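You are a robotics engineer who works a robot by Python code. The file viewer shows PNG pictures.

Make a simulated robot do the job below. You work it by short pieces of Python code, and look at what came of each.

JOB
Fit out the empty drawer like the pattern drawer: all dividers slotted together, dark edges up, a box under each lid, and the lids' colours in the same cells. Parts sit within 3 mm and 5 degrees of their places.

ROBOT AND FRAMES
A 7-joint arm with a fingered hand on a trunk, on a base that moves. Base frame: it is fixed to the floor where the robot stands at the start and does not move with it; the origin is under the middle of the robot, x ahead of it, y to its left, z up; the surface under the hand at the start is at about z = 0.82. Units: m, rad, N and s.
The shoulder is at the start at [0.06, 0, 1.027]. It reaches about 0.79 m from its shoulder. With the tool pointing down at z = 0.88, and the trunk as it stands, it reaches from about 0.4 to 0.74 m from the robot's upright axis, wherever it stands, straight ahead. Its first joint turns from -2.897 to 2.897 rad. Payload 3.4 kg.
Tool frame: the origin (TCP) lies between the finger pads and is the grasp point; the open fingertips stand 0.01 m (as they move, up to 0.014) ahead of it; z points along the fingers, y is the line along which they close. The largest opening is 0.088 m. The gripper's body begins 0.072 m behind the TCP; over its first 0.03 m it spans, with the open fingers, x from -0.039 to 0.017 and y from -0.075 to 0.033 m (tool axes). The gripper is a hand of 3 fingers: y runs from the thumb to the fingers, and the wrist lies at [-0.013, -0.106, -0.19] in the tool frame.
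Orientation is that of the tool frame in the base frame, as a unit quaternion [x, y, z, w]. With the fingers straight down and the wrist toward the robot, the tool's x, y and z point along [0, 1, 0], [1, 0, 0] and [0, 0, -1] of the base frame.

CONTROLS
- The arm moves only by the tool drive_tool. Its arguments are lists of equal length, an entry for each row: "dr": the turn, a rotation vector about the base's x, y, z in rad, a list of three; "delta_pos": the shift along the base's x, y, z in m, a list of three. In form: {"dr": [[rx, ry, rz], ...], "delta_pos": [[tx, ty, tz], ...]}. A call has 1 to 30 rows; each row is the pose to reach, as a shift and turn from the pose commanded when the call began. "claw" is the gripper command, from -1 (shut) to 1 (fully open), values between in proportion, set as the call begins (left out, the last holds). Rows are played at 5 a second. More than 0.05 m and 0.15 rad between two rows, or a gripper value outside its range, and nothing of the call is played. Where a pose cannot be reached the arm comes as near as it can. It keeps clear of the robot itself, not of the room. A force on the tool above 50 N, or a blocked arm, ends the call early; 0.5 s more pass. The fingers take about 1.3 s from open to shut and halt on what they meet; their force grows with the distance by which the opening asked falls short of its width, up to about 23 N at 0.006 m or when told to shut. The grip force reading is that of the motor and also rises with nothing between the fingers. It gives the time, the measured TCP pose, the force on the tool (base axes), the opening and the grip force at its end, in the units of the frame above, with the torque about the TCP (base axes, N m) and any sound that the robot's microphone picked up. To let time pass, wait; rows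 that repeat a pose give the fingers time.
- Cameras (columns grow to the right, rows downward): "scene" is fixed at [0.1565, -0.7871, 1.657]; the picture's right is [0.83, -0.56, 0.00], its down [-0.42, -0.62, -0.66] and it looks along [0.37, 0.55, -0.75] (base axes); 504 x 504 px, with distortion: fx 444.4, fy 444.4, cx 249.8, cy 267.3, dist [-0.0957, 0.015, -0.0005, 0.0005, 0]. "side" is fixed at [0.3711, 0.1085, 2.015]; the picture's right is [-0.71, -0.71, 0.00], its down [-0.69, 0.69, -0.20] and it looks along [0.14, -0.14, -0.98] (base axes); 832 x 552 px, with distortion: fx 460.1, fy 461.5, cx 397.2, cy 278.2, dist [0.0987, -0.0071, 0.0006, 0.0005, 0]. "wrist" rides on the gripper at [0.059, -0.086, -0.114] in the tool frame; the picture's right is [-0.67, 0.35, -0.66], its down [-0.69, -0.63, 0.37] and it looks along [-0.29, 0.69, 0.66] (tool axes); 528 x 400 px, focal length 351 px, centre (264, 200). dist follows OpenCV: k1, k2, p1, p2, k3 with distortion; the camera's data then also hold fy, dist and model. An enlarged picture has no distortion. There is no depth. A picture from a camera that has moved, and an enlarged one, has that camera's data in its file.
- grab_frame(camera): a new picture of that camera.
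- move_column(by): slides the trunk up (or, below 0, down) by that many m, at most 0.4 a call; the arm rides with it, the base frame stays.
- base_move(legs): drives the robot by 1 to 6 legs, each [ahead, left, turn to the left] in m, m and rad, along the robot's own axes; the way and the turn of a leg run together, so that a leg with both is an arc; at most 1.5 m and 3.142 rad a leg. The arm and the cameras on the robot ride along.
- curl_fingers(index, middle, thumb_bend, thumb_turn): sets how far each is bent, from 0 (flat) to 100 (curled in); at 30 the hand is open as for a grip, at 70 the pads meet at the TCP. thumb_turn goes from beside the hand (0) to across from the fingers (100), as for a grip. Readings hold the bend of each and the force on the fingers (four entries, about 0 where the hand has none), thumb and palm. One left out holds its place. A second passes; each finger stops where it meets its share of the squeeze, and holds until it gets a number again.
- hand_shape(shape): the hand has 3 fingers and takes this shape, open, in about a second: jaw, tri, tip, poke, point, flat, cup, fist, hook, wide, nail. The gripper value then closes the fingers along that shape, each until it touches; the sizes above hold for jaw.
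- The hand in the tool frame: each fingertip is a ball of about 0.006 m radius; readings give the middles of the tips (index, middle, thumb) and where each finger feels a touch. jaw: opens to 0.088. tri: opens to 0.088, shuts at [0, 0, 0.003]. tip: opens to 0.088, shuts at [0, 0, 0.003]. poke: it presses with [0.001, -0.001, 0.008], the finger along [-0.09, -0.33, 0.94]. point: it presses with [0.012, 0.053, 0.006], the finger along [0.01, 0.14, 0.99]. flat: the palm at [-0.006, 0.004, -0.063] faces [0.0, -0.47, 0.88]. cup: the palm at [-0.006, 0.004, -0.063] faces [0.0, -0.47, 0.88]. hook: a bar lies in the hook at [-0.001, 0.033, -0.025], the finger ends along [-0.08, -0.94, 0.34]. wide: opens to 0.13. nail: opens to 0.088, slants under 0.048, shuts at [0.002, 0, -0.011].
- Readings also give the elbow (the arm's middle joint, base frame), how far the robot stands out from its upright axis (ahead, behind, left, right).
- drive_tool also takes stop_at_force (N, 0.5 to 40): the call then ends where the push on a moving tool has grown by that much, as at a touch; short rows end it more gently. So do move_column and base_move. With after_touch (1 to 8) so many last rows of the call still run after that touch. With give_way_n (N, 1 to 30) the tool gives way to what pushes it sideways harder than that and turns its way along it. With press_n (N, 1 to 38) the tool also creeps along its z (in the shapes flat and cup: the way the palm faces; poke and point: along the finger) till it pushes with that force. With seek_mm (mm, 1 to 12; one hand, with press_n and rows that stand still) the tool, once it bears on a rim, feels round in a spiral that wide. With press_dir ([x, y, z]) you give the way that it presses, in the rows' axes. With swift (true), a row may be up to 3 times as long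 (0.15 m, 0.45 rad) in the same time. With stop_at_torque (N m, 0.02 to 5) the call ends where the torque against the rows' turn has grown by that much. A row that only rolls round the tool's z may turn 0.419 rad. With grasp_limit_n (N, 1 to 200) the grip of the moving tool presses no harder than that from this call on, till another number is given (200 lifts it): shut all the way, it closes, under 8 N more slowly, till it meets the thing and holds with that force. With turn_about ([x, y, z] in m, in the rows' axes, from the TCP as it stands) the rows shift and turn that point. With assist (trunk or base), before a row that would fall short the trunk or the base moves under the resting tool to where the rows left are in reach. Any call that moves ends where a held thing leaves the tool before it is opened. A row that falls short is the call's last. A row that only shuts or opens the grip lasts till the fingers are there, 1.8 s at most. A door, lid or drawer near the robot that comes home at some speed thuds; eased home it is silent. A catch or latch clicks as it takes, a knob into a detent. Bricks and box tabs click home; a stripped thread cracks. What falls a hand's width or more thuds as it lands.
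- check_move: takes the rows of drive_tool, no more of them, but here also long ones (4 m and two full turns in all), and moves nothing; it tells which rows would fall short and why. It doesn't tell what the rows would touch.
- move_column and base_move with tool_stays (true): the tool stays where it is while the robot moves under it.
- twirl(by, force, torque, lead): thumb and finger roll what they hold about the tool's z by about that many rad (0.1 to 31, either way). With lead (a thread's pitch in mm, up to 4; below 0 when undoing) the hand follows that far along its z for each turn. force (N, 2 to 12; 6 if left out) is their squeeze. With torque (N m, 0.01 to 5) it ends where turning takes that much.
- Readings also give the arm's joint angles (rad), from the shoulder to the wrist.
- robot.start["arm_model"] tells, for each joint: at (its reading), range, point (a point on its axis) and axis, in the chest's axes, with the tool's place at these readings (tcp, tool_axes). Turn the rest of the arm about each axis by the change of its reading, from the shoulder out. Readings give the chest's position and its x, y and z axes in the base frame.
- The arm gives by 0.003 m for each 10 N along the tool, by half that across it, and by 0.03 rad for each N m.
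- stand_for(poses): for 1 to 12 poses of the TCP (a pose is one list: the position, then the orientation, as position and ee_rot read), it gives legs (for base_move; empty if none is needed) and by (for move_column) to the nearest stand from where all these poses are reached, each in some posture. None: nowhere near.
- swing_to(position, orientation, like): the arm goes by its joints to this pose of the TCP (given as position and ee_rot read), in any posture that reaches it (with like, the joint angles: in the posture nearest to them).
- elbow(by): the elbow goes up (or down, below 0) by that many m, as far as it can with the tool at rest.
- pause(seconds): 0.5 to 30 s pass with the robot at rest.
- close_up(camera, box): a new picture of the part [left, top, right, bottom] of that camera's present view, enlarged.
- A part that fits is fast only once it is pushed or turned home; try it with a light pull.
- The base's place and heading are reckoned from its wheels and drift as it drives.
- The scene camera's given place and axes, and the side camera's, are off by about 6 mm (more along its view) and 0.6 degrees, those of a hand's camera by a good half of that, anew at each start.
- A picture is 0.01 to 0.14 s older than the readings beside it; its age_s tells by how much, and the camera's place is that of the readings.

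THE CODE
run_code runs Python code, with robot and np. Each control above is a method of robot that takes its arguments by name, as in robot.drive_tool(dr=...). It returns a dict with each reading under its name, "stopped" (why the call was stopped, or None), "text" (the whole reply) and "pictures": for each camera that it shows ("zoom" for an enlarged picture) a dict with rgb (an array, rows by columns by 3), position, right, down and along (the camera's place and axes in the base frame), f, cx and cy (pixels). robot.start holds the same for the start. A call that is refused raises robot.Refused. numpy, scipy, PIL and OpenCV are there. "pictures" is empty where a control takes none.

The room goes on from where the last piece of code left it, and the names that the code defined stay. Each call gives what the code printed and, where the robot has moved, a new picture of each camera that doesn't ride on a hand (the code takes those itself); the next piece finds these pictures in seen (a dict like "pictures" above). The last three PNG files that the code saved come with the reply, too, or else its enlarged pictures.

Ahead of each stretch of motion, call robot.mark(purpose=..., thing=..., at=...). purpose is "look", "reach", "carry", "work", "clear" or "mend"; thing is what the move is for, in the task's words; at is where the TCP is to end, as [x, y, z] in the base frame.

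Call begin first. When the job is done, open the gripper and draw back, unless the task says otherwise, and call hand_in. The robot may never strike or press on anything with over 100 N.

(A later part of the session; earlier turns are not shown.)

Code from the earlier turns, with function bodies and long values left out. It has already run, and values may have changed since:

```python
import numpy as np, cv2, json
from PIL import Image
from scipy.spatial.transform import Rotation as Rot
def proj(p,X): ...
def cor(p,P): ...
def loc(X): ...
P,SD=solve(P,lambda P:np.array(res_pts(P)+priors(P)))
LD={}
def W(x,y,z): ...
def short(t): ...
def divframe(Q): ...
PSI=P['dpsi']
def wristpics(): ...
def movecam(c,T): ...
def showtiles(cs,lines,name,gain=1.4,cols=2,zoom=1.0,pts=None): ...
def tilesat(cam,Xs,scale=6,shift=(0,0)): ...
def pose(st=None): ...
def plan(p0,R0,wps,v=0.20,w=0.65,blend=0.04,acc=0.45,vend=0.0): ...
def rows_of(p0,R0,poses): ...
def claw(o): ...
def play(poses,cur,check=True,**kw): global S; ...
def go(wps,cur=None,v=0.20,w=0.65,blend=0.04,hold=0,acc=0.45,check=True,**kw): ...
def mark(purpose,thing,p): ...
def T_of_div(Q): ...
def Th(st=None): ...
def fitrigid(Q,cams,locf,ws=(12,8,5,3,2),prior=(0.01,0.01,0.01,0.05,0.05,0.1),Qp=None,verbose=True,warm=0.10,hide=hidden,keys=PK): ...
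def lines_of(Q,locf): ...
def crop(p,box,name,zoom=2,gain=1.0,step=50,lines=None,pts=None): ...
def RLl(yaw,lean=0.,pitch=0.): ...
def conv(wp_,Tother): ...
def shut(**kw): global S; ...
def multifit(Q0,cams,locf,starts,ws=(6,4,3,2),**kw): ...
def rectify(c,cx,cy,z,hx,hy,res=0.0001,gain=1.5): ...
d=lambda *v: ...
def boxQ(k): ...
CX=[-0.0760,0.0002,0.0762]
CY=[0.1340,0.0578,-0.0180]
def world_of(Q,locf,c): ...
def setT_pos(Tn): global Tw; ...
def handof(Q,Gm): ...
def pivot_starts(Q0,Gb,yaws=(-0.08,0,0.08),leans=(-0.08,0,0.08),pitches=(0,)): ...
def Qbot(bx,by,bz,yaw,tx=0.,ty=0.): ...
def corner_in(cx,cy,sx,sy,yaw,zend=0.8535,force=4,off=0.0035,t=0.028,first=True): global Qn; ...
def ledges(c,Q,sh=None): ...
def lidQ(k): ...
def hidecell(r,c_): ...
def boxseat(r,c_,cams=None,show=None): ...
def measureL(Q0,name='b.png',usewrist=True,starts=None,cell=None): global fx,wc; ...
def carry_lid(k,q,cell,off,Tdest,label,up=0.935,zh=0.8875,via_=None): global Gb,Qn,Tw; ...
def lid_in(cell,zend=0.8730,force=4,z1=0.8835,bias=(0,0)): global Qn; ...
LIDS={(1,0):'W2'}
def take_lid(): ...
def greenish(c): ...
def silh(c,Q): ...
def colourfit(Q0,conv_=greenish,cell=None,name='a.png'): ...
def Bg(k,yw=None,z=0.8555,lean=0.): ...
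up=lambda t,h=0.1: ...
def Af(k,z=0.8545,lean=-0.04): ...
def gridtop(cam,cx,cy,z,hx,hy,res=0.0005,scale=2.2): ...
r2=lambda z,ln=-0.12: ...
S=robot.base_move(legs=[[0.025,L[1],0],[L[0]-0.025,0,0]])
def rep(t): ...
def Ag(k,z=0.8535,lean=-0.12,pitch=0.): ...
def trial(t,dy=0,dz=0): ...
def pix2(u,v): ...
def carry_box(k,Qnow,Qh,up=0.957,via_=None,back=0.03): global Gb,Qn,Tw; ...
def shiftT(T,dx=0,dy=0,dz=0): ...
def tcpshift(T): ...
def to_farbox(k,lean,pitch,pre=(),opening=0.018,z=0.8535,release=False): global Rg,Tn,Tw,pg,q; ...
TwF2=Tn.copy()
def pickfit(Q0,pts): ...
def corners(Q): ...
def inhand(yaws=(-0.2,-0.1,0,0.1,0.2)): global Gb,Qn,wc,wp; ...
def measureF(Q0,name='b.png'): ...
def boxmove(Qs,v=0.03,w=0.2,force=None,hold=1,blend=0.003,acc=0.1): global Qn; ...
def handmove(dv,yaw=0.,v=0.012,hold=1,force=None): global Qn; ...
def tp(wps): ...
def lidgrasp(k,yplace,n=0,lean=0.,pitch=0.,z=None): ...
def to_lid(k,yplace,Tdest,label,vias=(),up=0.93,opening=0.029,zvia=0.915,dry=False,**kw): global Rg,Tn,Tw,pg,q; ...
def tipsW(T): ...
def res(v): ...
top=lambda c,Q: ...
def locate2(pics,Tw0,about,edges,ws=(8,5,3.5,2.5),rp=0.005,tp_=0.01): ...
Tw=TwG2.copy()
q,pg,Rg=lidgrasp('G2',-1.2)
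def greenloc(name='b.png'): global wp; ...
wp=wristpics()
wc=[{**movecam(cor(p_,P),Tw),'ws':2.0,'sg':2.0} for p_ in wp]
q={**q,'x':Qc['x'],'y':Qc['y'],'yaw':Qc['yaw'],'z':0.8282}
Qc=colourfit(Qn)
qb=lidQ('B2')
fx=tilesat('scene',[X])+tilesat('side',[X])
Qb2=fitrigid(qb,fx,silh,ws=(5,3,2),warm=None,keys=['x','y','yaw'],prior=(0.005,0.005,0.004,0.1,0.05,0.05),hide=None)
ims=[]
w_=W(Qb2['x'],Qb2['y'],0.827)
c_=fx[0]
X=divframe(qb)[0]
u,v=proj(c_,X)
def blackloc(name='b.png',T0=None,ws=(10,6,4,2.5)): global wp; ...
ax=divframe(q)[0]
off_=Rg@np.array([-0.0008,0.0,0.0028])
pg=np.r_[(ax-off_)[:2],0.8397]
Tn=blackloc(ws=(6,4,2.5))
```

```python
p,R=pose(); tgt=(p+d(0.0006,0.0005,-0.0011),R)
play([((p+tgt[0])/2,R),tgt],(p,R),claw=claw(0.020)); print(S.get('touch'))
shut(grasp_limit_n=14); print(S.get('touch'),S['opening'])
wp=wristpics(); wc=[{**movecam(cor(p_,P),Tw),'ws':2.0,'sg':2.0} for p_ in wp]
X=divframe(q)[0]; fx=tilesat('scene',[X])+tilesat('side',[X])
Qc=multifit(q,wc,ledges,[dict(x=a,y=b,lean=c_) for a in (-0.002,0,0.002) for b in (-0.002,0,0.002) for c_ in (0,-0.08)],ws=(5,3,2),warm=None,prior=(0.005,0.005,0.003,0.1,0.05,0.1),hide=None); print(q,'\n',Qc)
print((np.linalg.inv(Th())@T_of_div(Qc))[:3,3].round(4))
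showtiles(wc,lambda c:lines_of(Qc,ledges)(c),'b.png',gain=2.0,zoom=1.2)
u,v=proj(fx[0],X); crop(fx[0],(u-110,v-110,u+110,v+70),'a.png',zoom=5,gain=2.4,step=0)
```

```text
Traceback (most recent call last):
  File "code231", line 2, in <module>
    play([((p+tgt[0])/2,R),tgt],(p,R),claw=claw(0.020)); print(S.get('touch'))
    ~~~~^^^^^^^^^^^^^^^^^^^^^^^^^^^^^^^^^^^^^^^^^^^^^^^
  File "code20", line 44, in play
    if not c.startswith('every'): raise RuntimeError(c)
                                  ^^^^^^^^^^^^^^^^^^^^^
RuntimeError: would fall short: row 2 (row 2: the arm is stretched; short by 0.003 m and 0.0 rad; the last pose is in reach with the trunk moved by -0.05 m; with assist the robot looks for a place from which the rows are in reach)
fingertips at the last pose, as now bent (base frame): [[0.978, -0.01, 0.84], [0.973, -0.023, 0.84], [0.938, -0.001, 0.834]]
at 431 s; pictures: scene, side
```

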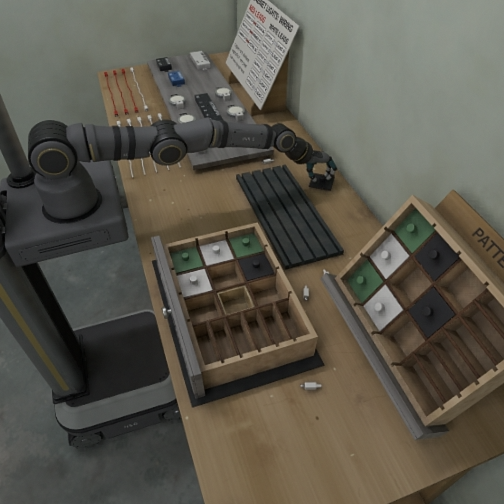

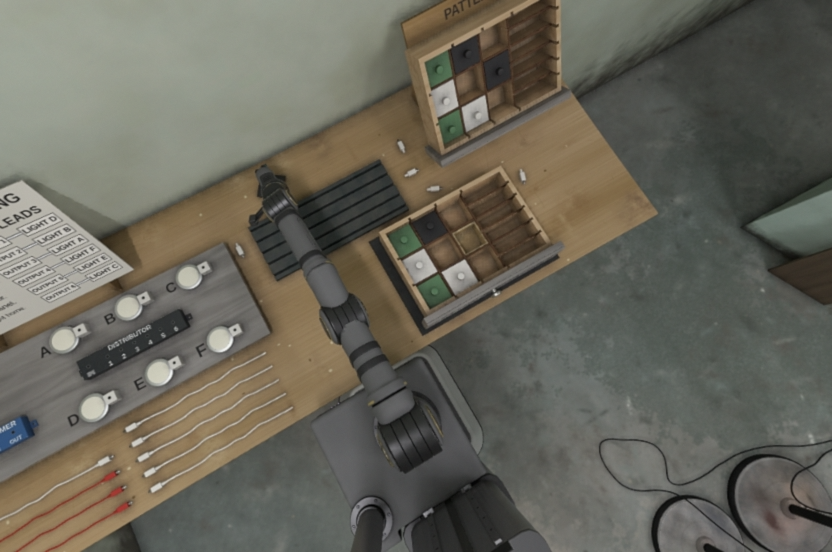

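```python
wp=wristpics(); cs=[cor(p_,P) for p_ in wp]; o,Rb=divframe(q); h=0.0341; ab=pose()[0]
for a,b in ((1,1),(1,-1),(-1,-1),(-1,1)):
    X_=o+Rb@[a*h,b*h,0]; print((a,b),(proj(movecam(cs[0],Tw),X_)*1.2).round(0))
c=movecam(cs[0],Tw)
E=[e for e in world_of(q,ledges,c)]
T=locate2(wp,Tw,ab,E,ws=(5,3,2),rp=0.003); print(tcpshift(T))
showtiles([movecam(c_,T) for c_ in cs],[e[:2] for e in E],'b.png',gain=2.0,zoom=1.2)
p=T[:3,:3]@np.array(S['position'])+T[:3,3]; R=T[:3,:3]@Rot.from_quat(S['ee_rot']).as_matrix()
print('knob (at 11 mm) in tool',(R.T@(divframe(q)[0]+[0,0,0.011]-p)).round(4),'tips z over lid',[round((p+R@np.array(t))[2]-q['z'],4) for t in S['fingertips']])
p,R=pose()
for dx,dl in ((0,0),(-0.0005,0),(0,-0.006),(0,-0.012),(-0.0005,-0.008)):
    tgt=(p+d(dx,0.0005,-0.0011),Rot.from_rotvec(d(0,dl,0)).as_matrix()@R); print(dx,dl,short(robot.check_move(**rows_of(p,R,[tgt]))))
```

```text
(1, 1) [328. 517.]
(1, -1) [572. 475.]
(-1, -1) [710. 744.]
(-1, 1) [503. 911.]
locate2 n 48 med 0.12 inl 0.98 d mm/mrad [-0.54  0.95  0.48 -0.15 -2.53 -0.99]
[-0.77  0.78  0.48]
knob (at 11 mm) in tool [-0.0007  0.002   0.0037] tips z over lid [np.float64(0.0146), np.float64(0.015), np.float64(0.0085)]
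0 0 ok
-0.0005 0 ok
0 -0.006 ok
0 -0.012 ok
-0.0005 -0.008 ok
at 431 s; pictures: scene, side, b.png
```

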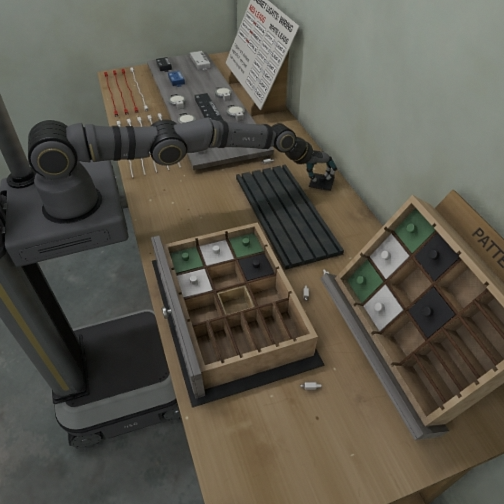

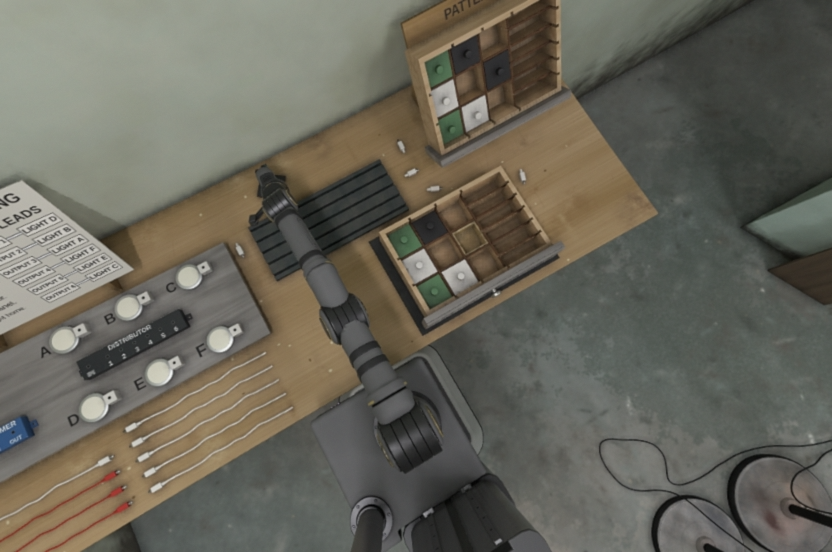

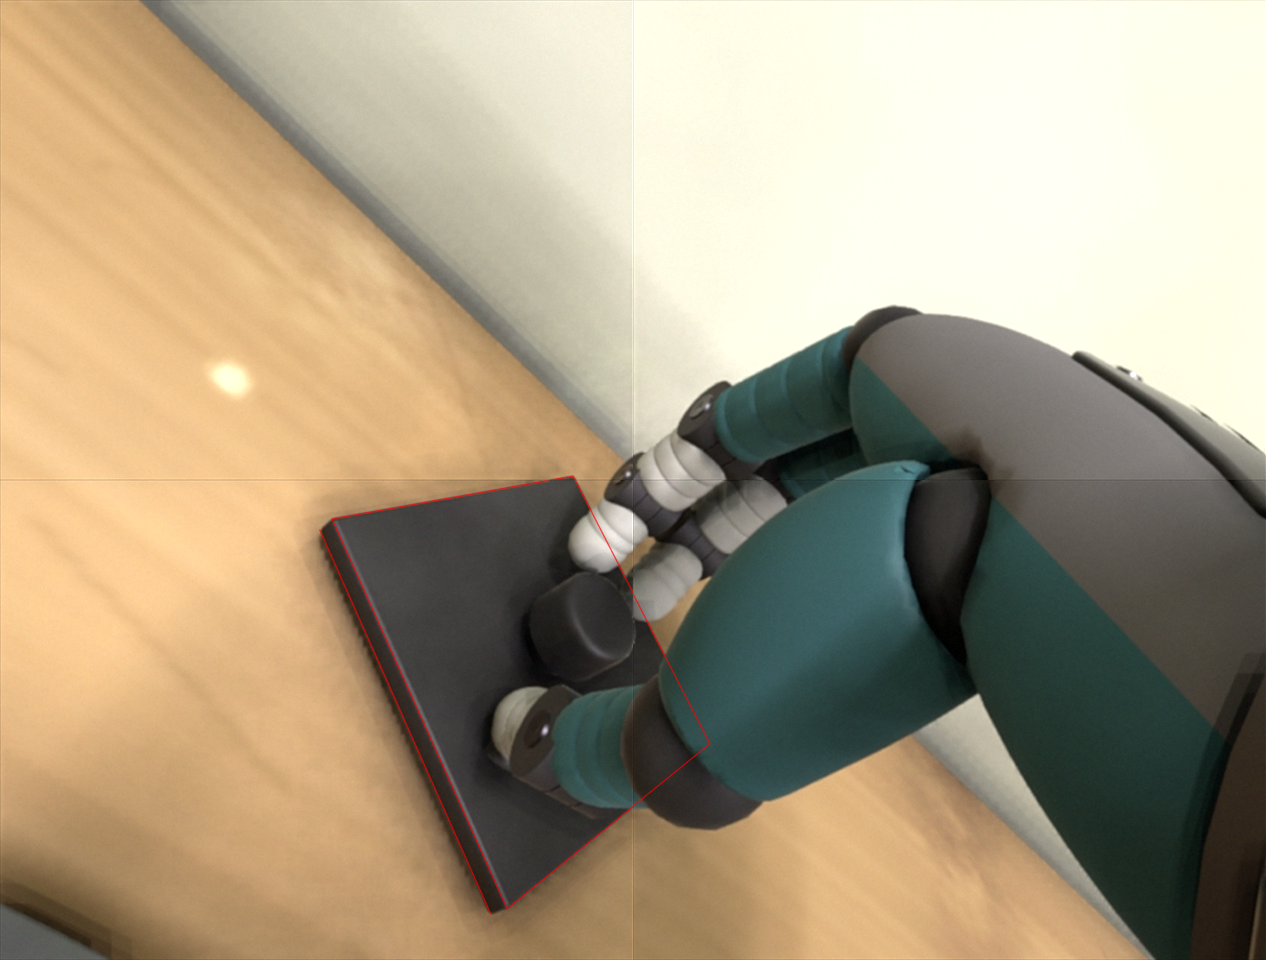

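```python
setT_pos(T)
p,R=pose(); tgt=(p+d(0.0002,0.0002,-0.0015),Rot.from_rotvec(d(0,-0.006,0)).as_matrix()@R)
play([((p+tgt[0])/2,tgt[1]),tgt],(p,R),claw=claw(0.021)); print(S.get('touch'))
Tn=locate2(wristpics(),Tw,pose()[0],world_of(q,ledges,movecam(cs[0],Tw)),ws=(5,3,2),rp=0.003)
p=Tn[:3,:3]@np.array(S['position'])+Tn[:3,3]; R=Tn[:3,:3]@Rot.from_quat(S['ee_rot']).as_matrix()
hz=[round((p+R@np.array(t))[2]-q['z'],4) for t in S['fingertips']]
print('knob (at 11 mm) in tool',(R.T@(divframe(q)[0]+[0,0,0.011]-p)).round(4),'tips z over lid',hz,S['fingertips'])
X=divframe(q)[0]; fx=tilesat('scene',[X])+tilesat('side',[X])
u,v=proj(fx[0],X); crop(fx[0],(u-110,v-110,u+110,v+70),'a.png',zoom=5,gain=2.4,step=0)
```

```text
t 432.2 tcp [0.3956 0.3633 0.8389] rpy [ 0.0001 -0.1879 -0.0727] F [0.0, -0.7, 1.7] M [0.02, -0.05, 0.02] open 0.0176 grip 3.8 q [0.002, 1.632, 0.154, 0.213, -0.325, 0.475, 0.222] trunk [-0.581, 0.009] | stop: None ['touch: [[0.0008, 0.007, 0.0012], [-0.0078, 0.0117, 0.0017], [-0.0019, -0.0038, 0.0011]]']
[[0.0008, 0.007, 0.0012], [-0.0078, 0.0117, 0.0017], [-0.0019, -0.0038, 0.0011]]
locate2 n 17 med 0.27 inl 0.65 d mm/mrad [ 0.16 -0.19 -0.32  0.1   0.16  0.14]
knob (at 11 mm) in tool [0.0015 0.0034 0.0008] tips z over lid [np.float64(0.0103), np.float64(0.0105), np.float64(0.0087)] [[0.0056, 0.0099, 0.0027], [-0.0092, 0.0145, 0.0034], [0.0012, -0.0081, 0.001]]
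at 432 s; pictures: scene, side, a.png
```

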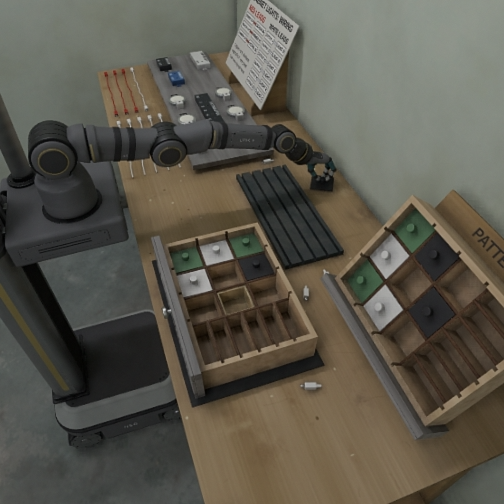

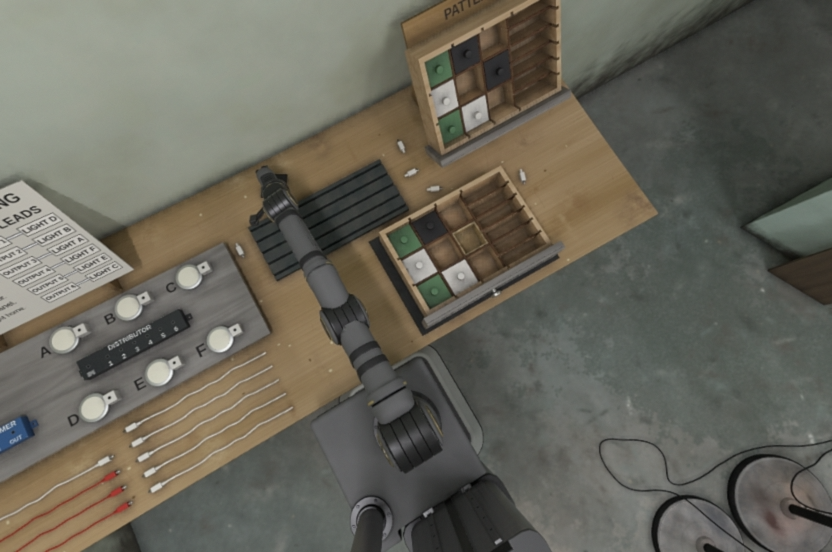

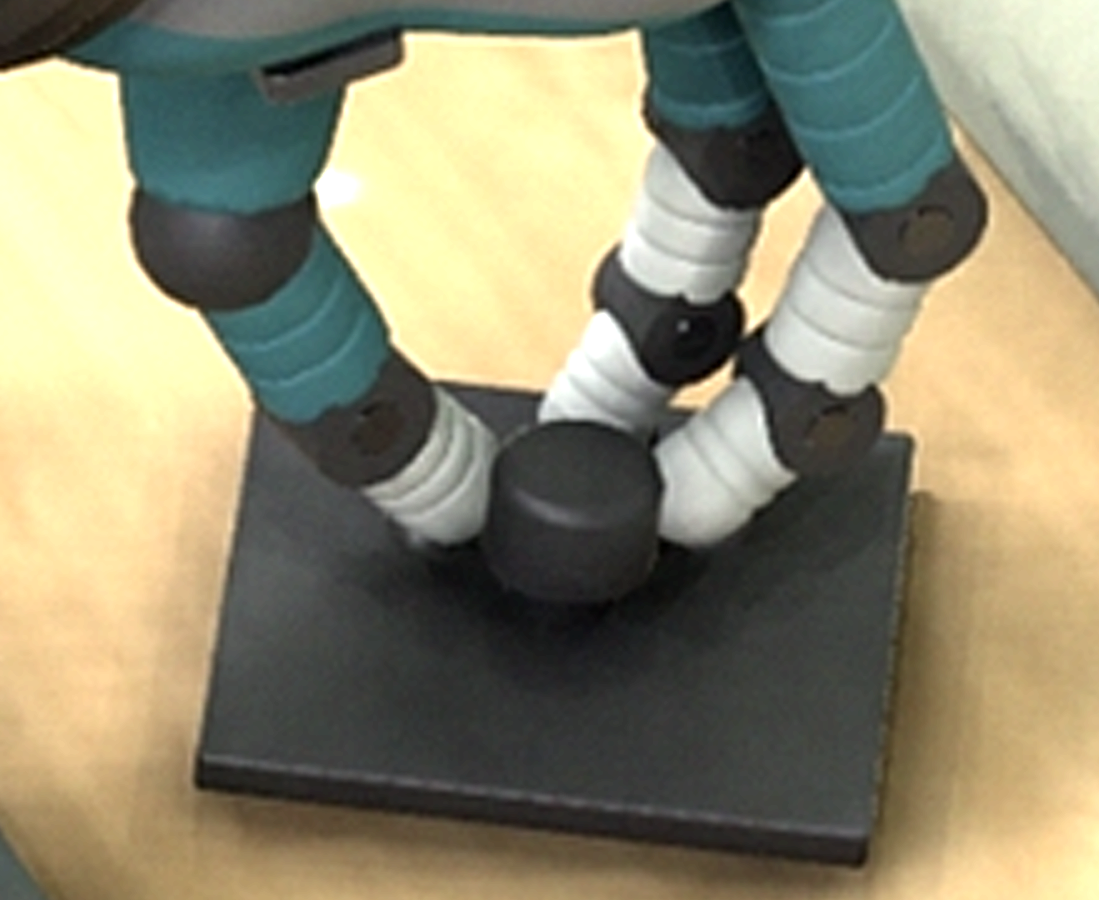

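```python
wp=wristpics(); wc=[{**movecam(cor(p_,P),Tw),'ws':2.0,'sg':2.0} for p_ in wp]
st=[dict(x=a,y=b,yaw=c_) for a in (-0.003,0,0.003) for b in (-0.007,-0.0035,0) for c_ in (-0.1,0,0.1)]
Qc=multifit(q,wc,ledges,st,ws=(6,4,2.5),warm=None,prior=(0.01,0.01,0.002,0.3,0.03,0.03),hide=None); print(q,'\n',Qc)
G_=np.linalg.inv(Th())@T_of_div(Qc); print((G_@[0,0,0.011,1]).round(4))
showtiles(wc,lambda c:lines_of(Qc,ledges)(c),'b.png',gain=2.0,zoom=1.2)
u,v=proj(fx[0],X); crop(fx[0],(u-110,v-110,u+110,v+70),'a.png',zoom=4,gain=2.4,step=0,lines=lines_of(Qc,ledges)(fx[0]))
```

```text
scores [110, 109, 109, 109, 108, 95, 90, 89, 89, 89, 85, 74, 73, 72, 72, 69, 65, 63, 63, 58, 52, 52, 51, 48, 48, 37, 37]
{'x': np.float64(0.39936007118128397), 'y': np.float64(0.3643545558466512), 'z': np.float64(0.8274259516412206), 'yaw': np.float64(0.95064767734093), 'pitch': 0, 'lean': 0} 
 {'x': np.float64(0.39529540864195334), 'y': np.float64(0.35971122958282015), 'z': np.float64(0.8266106450352256), 'yaw': np.float64(1.04724588108351), 'pitch': np.float64(0.045021542064394), 'lean': np.float64(0.010390362533074573)}
[-0.0037  0.0002  0.0014  1.    ]
at 432 s; pictures: b.png, a.png
```

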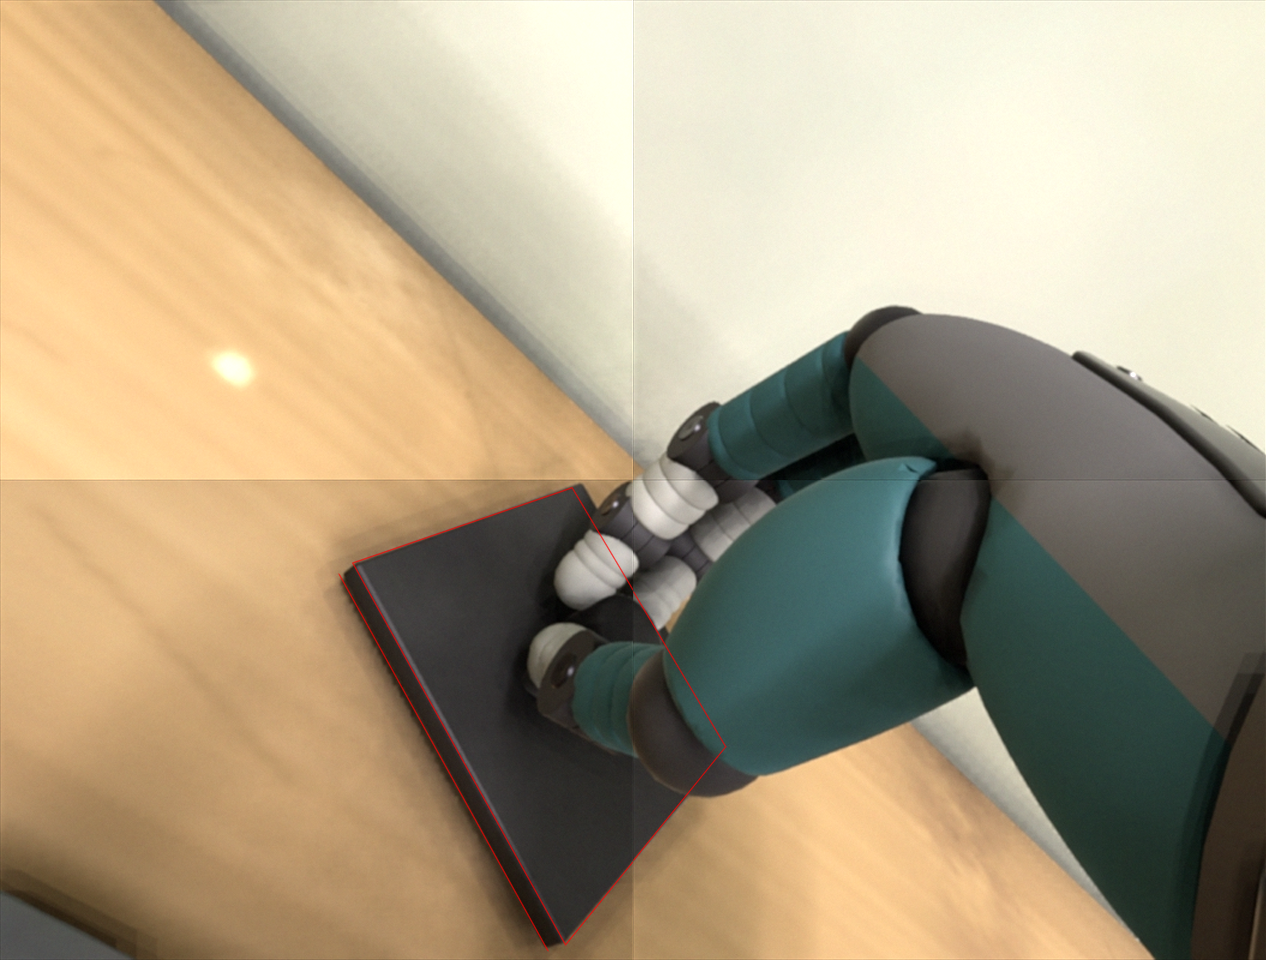

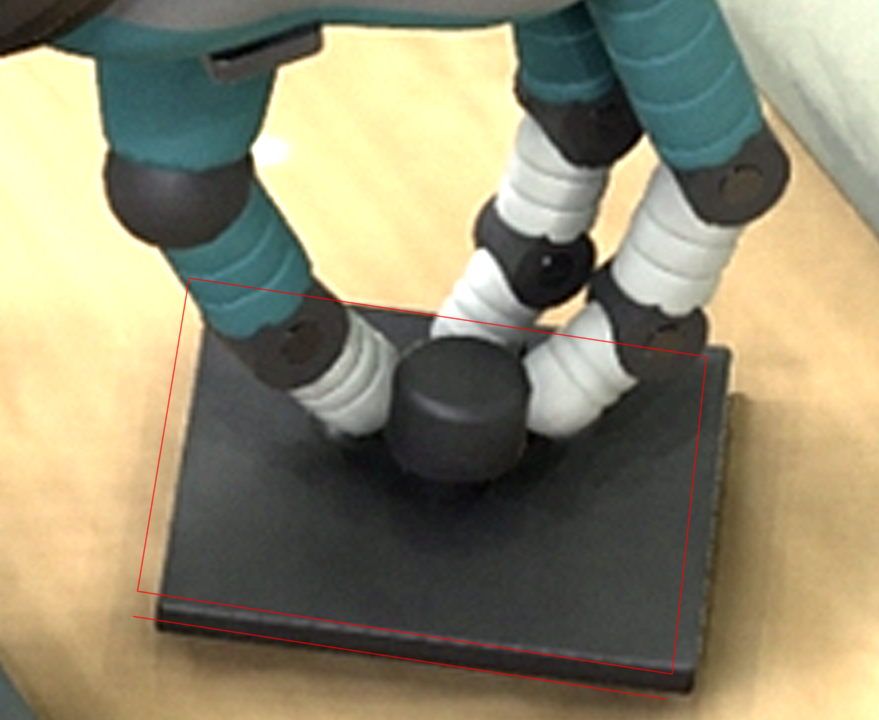

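```python
st=[dict(x=a,y=b,yaw=c_) for a in (-0.002,0,0.002) for b in (-0.006,-0.004) for c_ in (0.06,0.1)]
Qf=multifit(q,fx,ledges,st,ws=(5,3,2),warm=None,keys=['x','y','yaw'],prior=(0.01,0.01,0.002,0.3,0.03,0.03),hide=None); print(Qf)
Qw=multifit(q,wc,ledges,st,ws=(5,3,2),warm=None,keys=['x','y','yaw','z'],prior=(0.01,0.01,0.002,0.3,0.03,0.03),hide=None); print(Qw)
print((np.linalg.inv(Th())@T_of_div(Qw)@[0,0,0.011,1]).round(4))
showtiles(wc,lambda c:lines_of(Qw,ledges)(c),'b.png',gain=2.0,zoom=1.2)
ims=[]
for c_ in fx:
    u,v=proj(c_,X); crop(c_,(u-110,v-110,u+110,v+90),'a.png',zoom=4,gain=2.2,step=0,lines=lines_of(Qf,ledges)(c_)); ims.append(np.array(Image.open('a.png')))
Image.fromarray(np.hstack([i[:798,:878] for i in ims])).save('a.png')
```

```text
scores [241, 241, 241, 240, 240, 233, 201, 190, 190, 171, 170, 153]
{'x': np.float64(0.39706752557354463), 'y': np.float64(0.357324052874091), 'z': np.float64(0.8274259516412206), 'yaw': np.float64(1.0429291958952176), 'pitch': 0, 'lean': 0}
scores [108, 108, 108, 90, 90, 90, 90, 90, 70, 53, 53, 53]
{'x': np.float64(0.3961192892523737), 'y': np.float64(0.3591317866873487), 'z': np.float64(0.8270332700967133), 'yaw': np.float64(1.0492375093703288), 'pitch': 0, 'lean': 0}
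[-0.0041  0.0007  0.001   1.    ]
at 432 s; pictures: b.png, a.png
```

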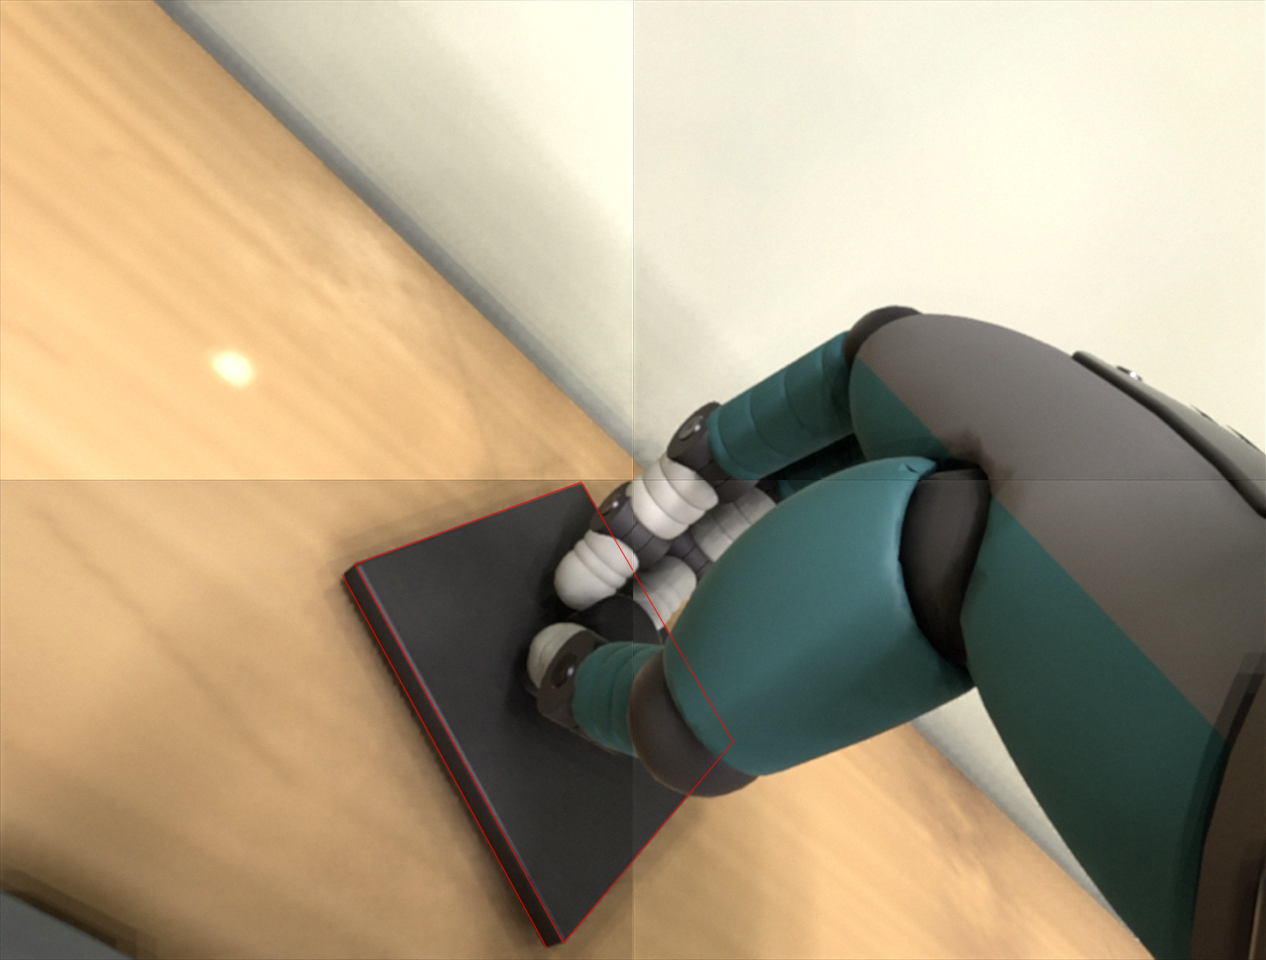

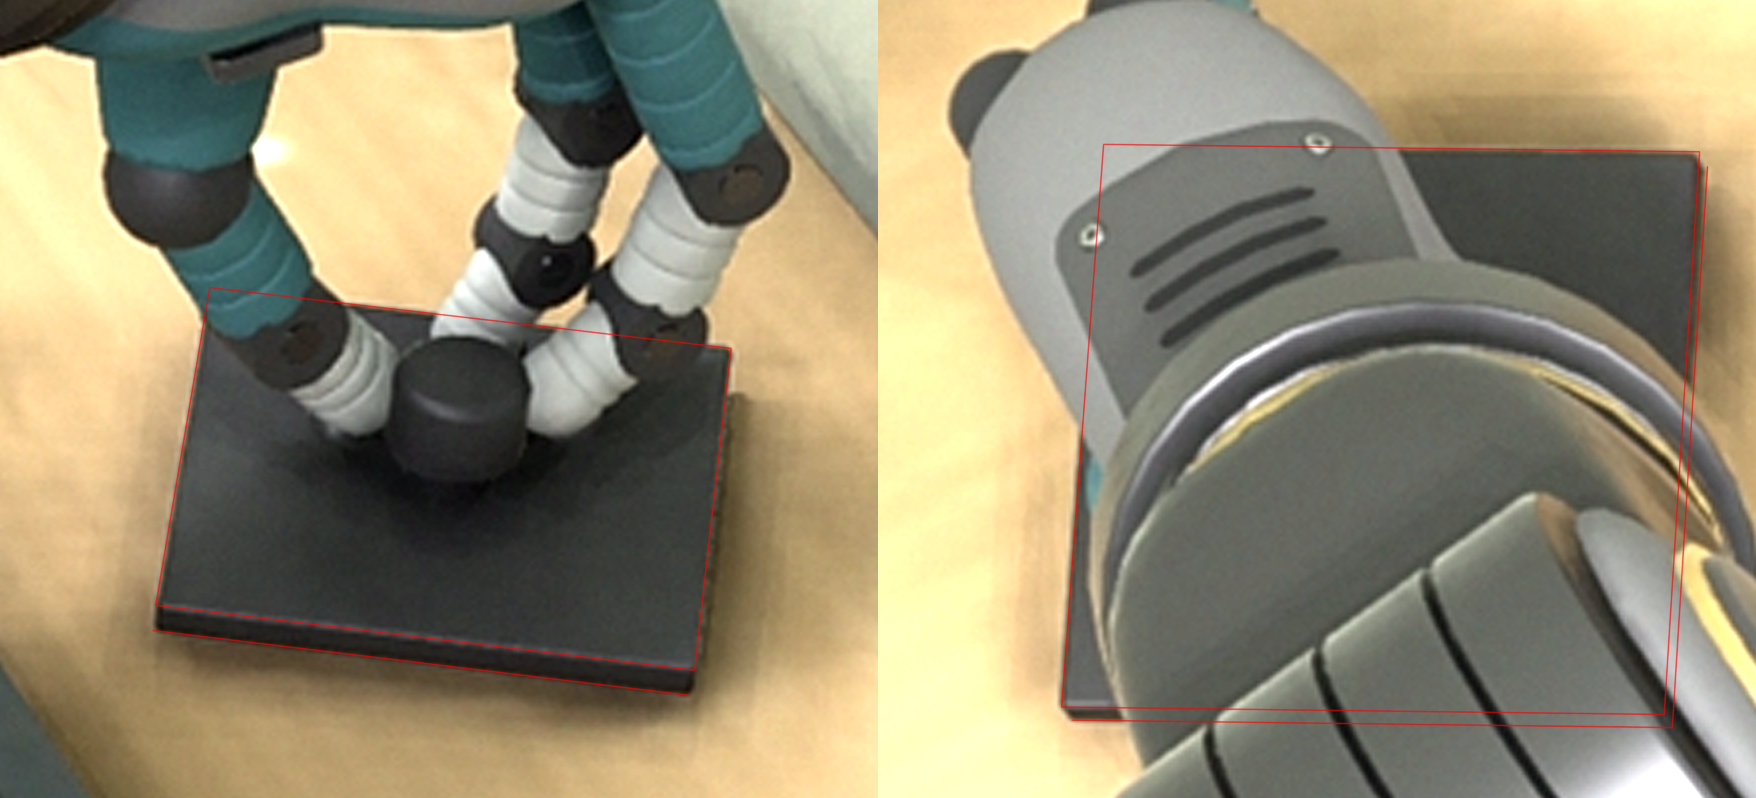

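```python
c=tilesat('scene',[W(0.36,0.35,0.83)])[0]
ims=[]
for z in (0.8274,0.845):
    im=rectify(c,0.36,0.35,z,0.07,0.07,res=0.0002,gain=2.0)
    for x in (0.33,0.35):
        v=int(round((0.43-x)/0.0002)); cv2.line(im,(0,v),(700,v),(255,255,0),1); cv2.putText(im,str(x),(2,v-3),0,0.5,(255,255,0),1)
    ims.append(im)
Image.fromarray(np.hstack(ims)).save('a.png')
```

```text
at 432 s; pictures: a.png
```

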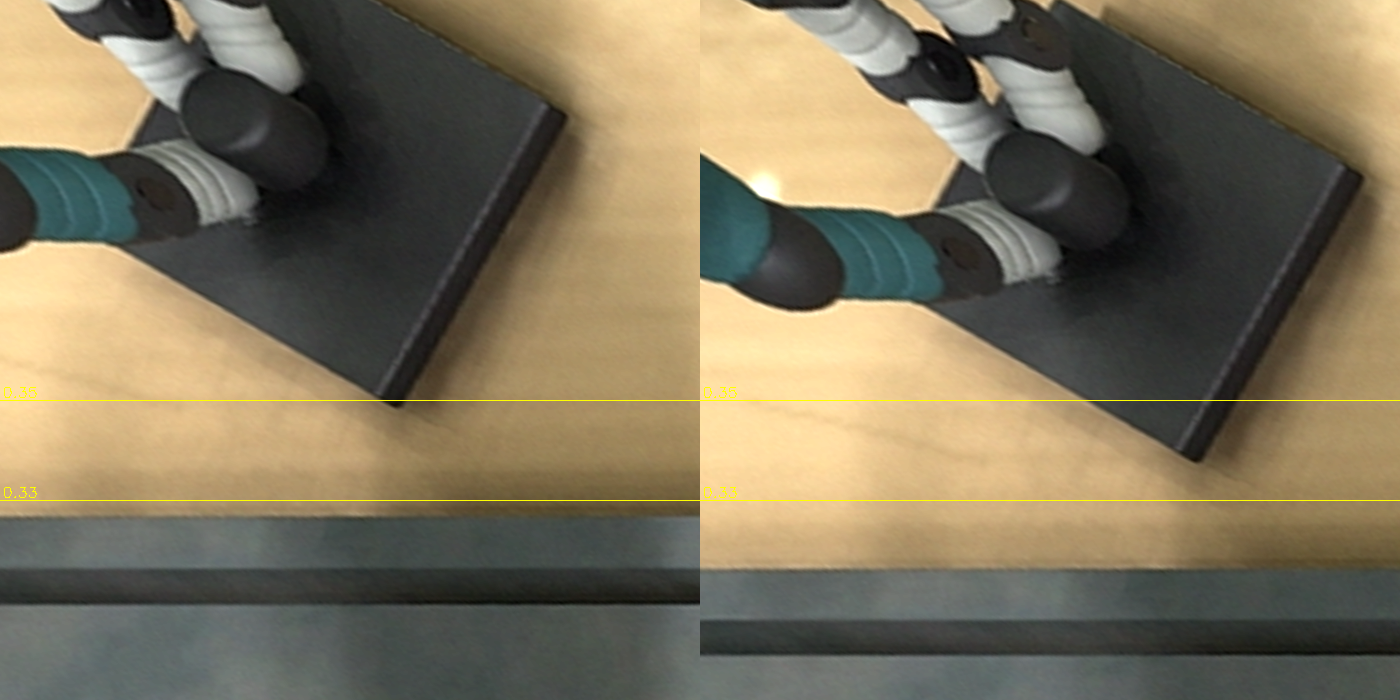

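```python
p,R=pose(); mark('mend','black lid',p+d(-0.018,0,0.0008))
go([(p+d(-0.018,0,0.0008),R)],v=0.04,acc=0.15); print(S.get('touch'))
X=W(0.379,0.357,0.8274); fx=tilesat('scene',[X])+tilesat('side',[X])
q0={**Qf,'x':Qf['x']-0.018}
st=[dict(x=a,y=b,yaw=c_) for a in (-0.002,0,0.002) for b in (-0.003,0,0.003) for c_ in (-0.06,0,0.06)]
Qf=multifit(q0,fx,ledges,st,ws=(5,3,2),warm=None,keys=['x','y','yaw'],prior=(0.01,0.01,0.002,0.3,0.03,0.03),hide=None); print(Qf)
wp=wristpics(); c=movecam(cor(wp[0],P),Tw)
Tn=locate2(wp,shiftT(Tw,0.001,-0.0018,0),pose()[0],world_of(Qf,ledges,c),ws=(6,4,2),rp=0.003); print(tcpshift(Tn))
showtiles([movecam(cor(p_,P),Tn) for p_ in wp],world_of(Qf,ledges,c),'b.png',gain=2.0,zoom=1.0)
ims=[]
for c_ in fx:
    u,v=proj(c_,X); crop(c_,(u-110,v-110,u+110,v+90),'a.png',zoom=3,gain=2.2,step=0,lines=lines_of(Qf,ledges)(c_)); ims.append(np.array(Image.open('a.png')))
Image.fromarray(np.hstack([i[:598,:658] for i in ims])).save('a.png')
```

```text
t 433.6 tcp [0.3797 0.3658 0.8394] rpy [ 0.0001 -0.1879 -0.0727] F [0.0, -1.5, 0.5] M [0.02, -0.01, -0.01] open 0.0168 grip 0.7 q [0.003, 1.361, 0.052, 0.71, -0.379, 0.251, 0.387] trunk [-0.581, 0.009] | stop: None ['touch: [-, [-0.0089, 0.0092, 0.0026], [0.0017, -0.0143, 0.0082]]']
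[None, [-0.0089, 0.0092, 0.0026], [0.0017, -0.0143, 0.0082]]
scores [242, 238, 237, 236, 236, 235, 234, 234, 234, 234, 234, 234, 234, 234, 234, 234, 222, 220, 208, 196, 192, 187, 186, 186, 186, 179, 160]
{'x': np.float64(0.37895199671126584), 'y': np.float64(0.3567962471870906), 'z': np.float64(0.8274259516412206), 'yaw': np.float64(1.0426537436951853), 'pitch': 0, 'lean': 0}
locate2 n 52 med 0.12 inl 1.0 d mm/mrad [-0.96  0.86  0.61  0.36 -1.7   0.18]
[-0.16 -1.22  0.61]
at 434 s; pictures: scene, side, b.png, a.png
```

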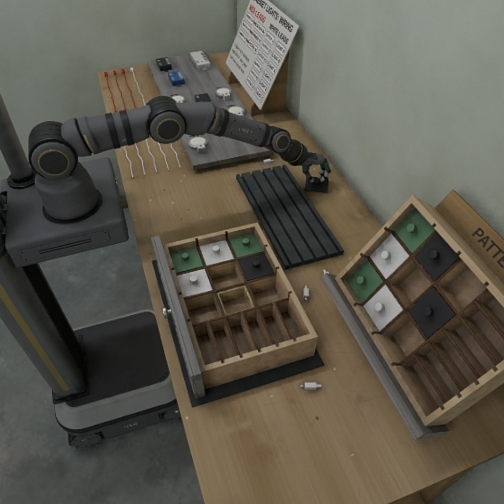

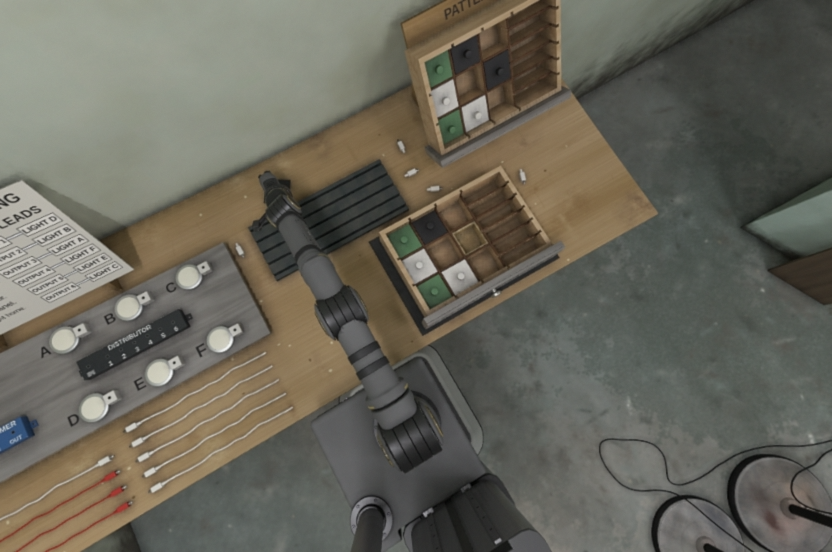

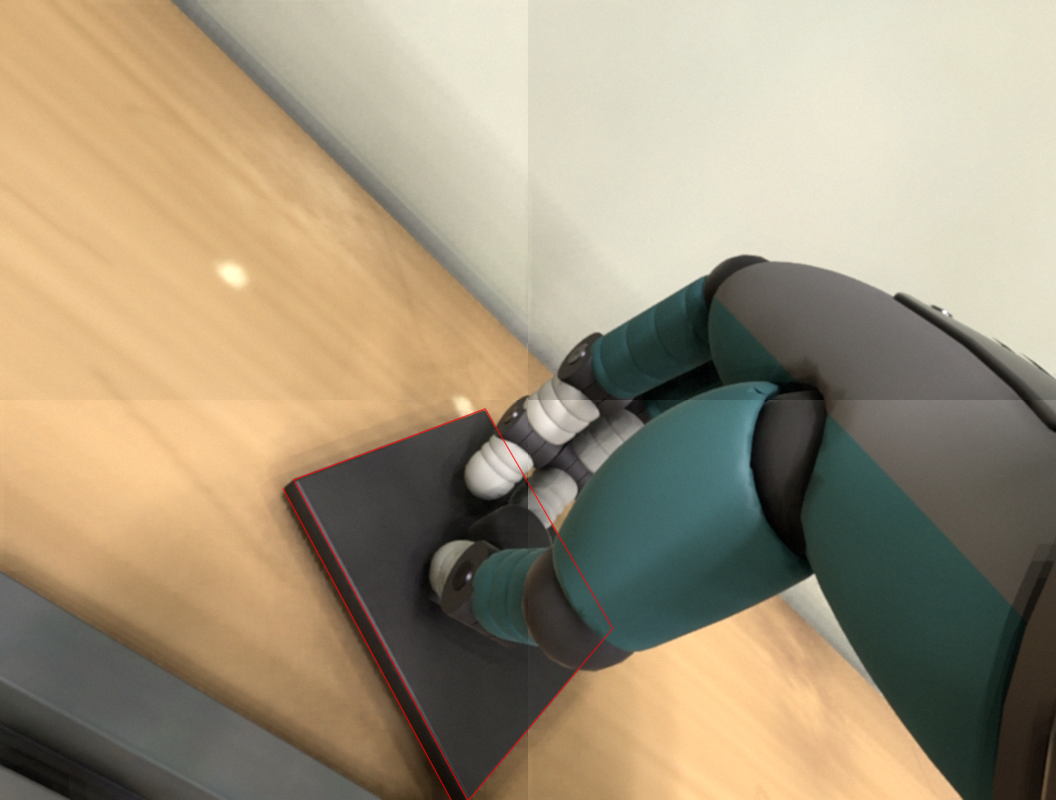

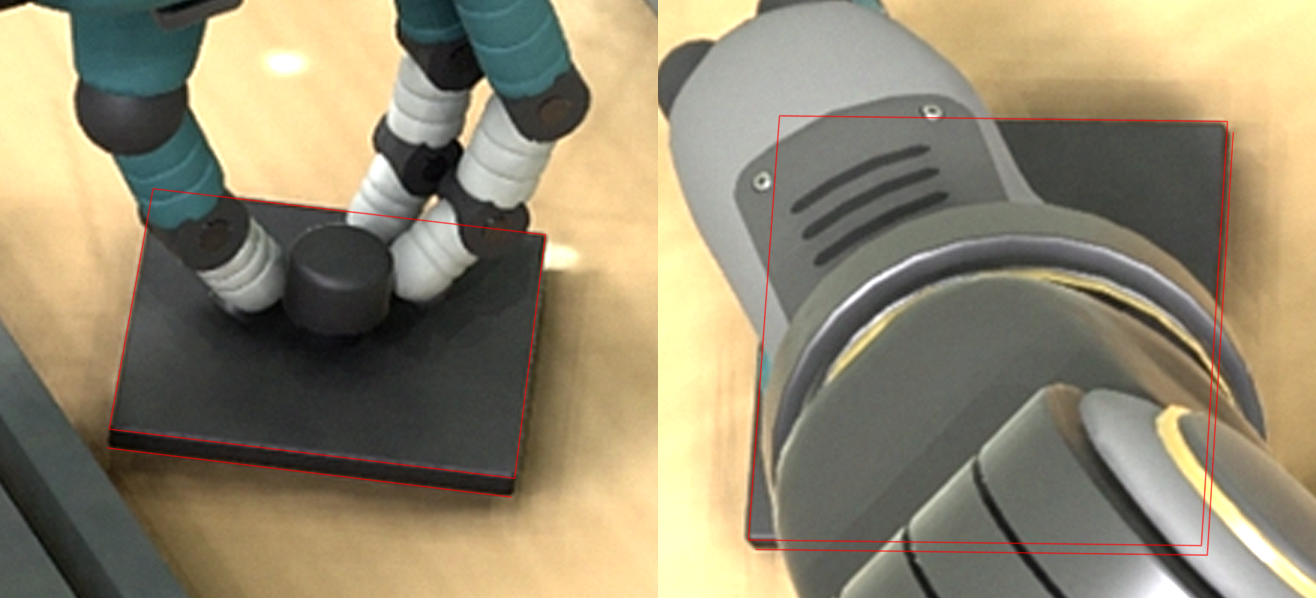

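```python
setT_pos(Tn); q={**Qf}; w_=W(q['x'],q['y'],0.827); LD['B2'].update(x=w_[0],y=w_[1],a=q['yaw']+PSI)
Rg=RLl(-0.07,-0.10,0.); ax=divframe(q)[0]; pg=np.r_[(ax-Rg@np.array([-0.0006,0.0003,0.0028]))[:2],0.8414]
p,R=pose(); print(loc(p),loc(pg))
mark('mend','black lid',pg)
go([(np.r_[p[:2],0.8420],Rg)],v=0.05,w=0.25,acc=0.2); print(S.get('touch'))
p,R=pose(); ps=[(p,R)]+plan(p,R,[(pg,Rg)],v=0.04,acc=0.15); play(ps,(p,R),claw=claw(0.028)); print(S.get('touch'))
def lidcheck():
    global fx,Qf,Tn,q,wp
    X=divframe(q)[0]; fx=tilesat('scene',[X])+tilesat('side',[X])
    st=[dict(x=a,y=b,yaw=c_) for a,b in ((0,0),(-0.002,0),(0.002,0),(0,0.002),(0,-0.002)) for c_ in (-0.04,0,0.04)]
    Qf=multifit(q,fx,ledges,st,ws=(5,3,2),warm=None,keys=['x','y','yaw'],prior=(0.01,0.01,0.002,0.3,0.03,0.03),hide=None); print({k:round(float(v),4) for k,v in Qf.items()})
    wp=wristpics(); c=movecam(cor(wp[0],P),Tw)
    Tn=locate2(wp,Tw,pose()[0],world_of(Qf,ledges,c),ws=(6,4,2),rp=0.003); print(tcpshift(Tn))
    p=Tn[:3,:3]@np.array(S['position'])+Tn[:3,3]; R=Tn[:3,:3]@Rot.from_quat(S['ee_rot']).as_matrix()
    print('knob (at 11 mm) in tool',(R.T@(divframe(Qf)[0]+[0,0,0.011]-p)).round(4),'tips z over lid',[round(float((p+R@np.array(t))[2]-q['z']),4) for t in S['fingertips']],S['fingertips'])
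    showtiles([movecam(cor(p_,P),Tn) for p_ in wp],world_of(Qf,ledges,c),'b.png',gain=2.0,zoom=1.0)
    ims=[]
    for c_ in fx:
        u,v=proj(c_,X); crop(c_,(u-110,v-110,u+110,v+90),'a.png',zoom=3,gain=2.2,step=0,lines=lines_of(Qf,ledges)(c_)); ims.append(np.array(Image.open('a.png')))
    Image.fromarray(np.hstack([i[:598,:658] for i in ims])).save('a.png')
lidcheck()
```

```text
[0.3795 0.3646 0.84  ] [0.3784 0.3574 0.8414]
t 434.9 tcp [0.3812 0.3652 0.8414] rpy [ 0.0028 -0.1285 -0.0708] F [-0.9, -0.1, -0.1] M [-0.02, 0.03, 0.01] open 0.0196 grip 0.1 q [0.024, 1.433, 0.136, 0.55, -0.365, 0.403, 0.295] trunk [-0.579, 0.011] | stop: stopped in row 4: the held thing left the tool; the commanded pose is now the measured one ['stopped in row 4: the held thing left the tool; the commanded pose is now the measured one']
None
t 436.6 tcp [0.3765 0.3572 0.8411] rpy [-0.0008 -0.0989 -0.0718] F [-0.7, -0.5, 0.1] M [-0.02, -0.02, -0.02] open 0.0264 grip 0.0 q [0.042, 1.44, 0.161, 0.525, -0.358, 0.449, 0.255] trunk [-0.579, 0.011] | stop: None []
None
scores [251, 251, 250, 250, 250, 250, 243, 243, 242, 242, 241, 241, 239, 238, 234]
{'x': 0.3783, 'y': 0.3573, 'z': 0.8274, 'yaw': 1.0388, 'pitch': 0.0, 'lean': 0.0}
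locate2 n 26 med 0.12 inl 1.0 d mm/mrad [-2.27  1.23  4.29  0.13  0.03 -0.27]
[-2.51  0.59  4.29]
knob (at 11 mm) in tool [-0.0002  0.0035  0.0074] tips z over lid [0.0165, 0.0158, 0.0126] [[0.0052, 0.0195, 0.0034], [-0.0101, 0.0201, 0.0042], [0.0004, -0.0211, 0.0033]]
at 437 s; pictures: scene, side, b.png, a.png
```

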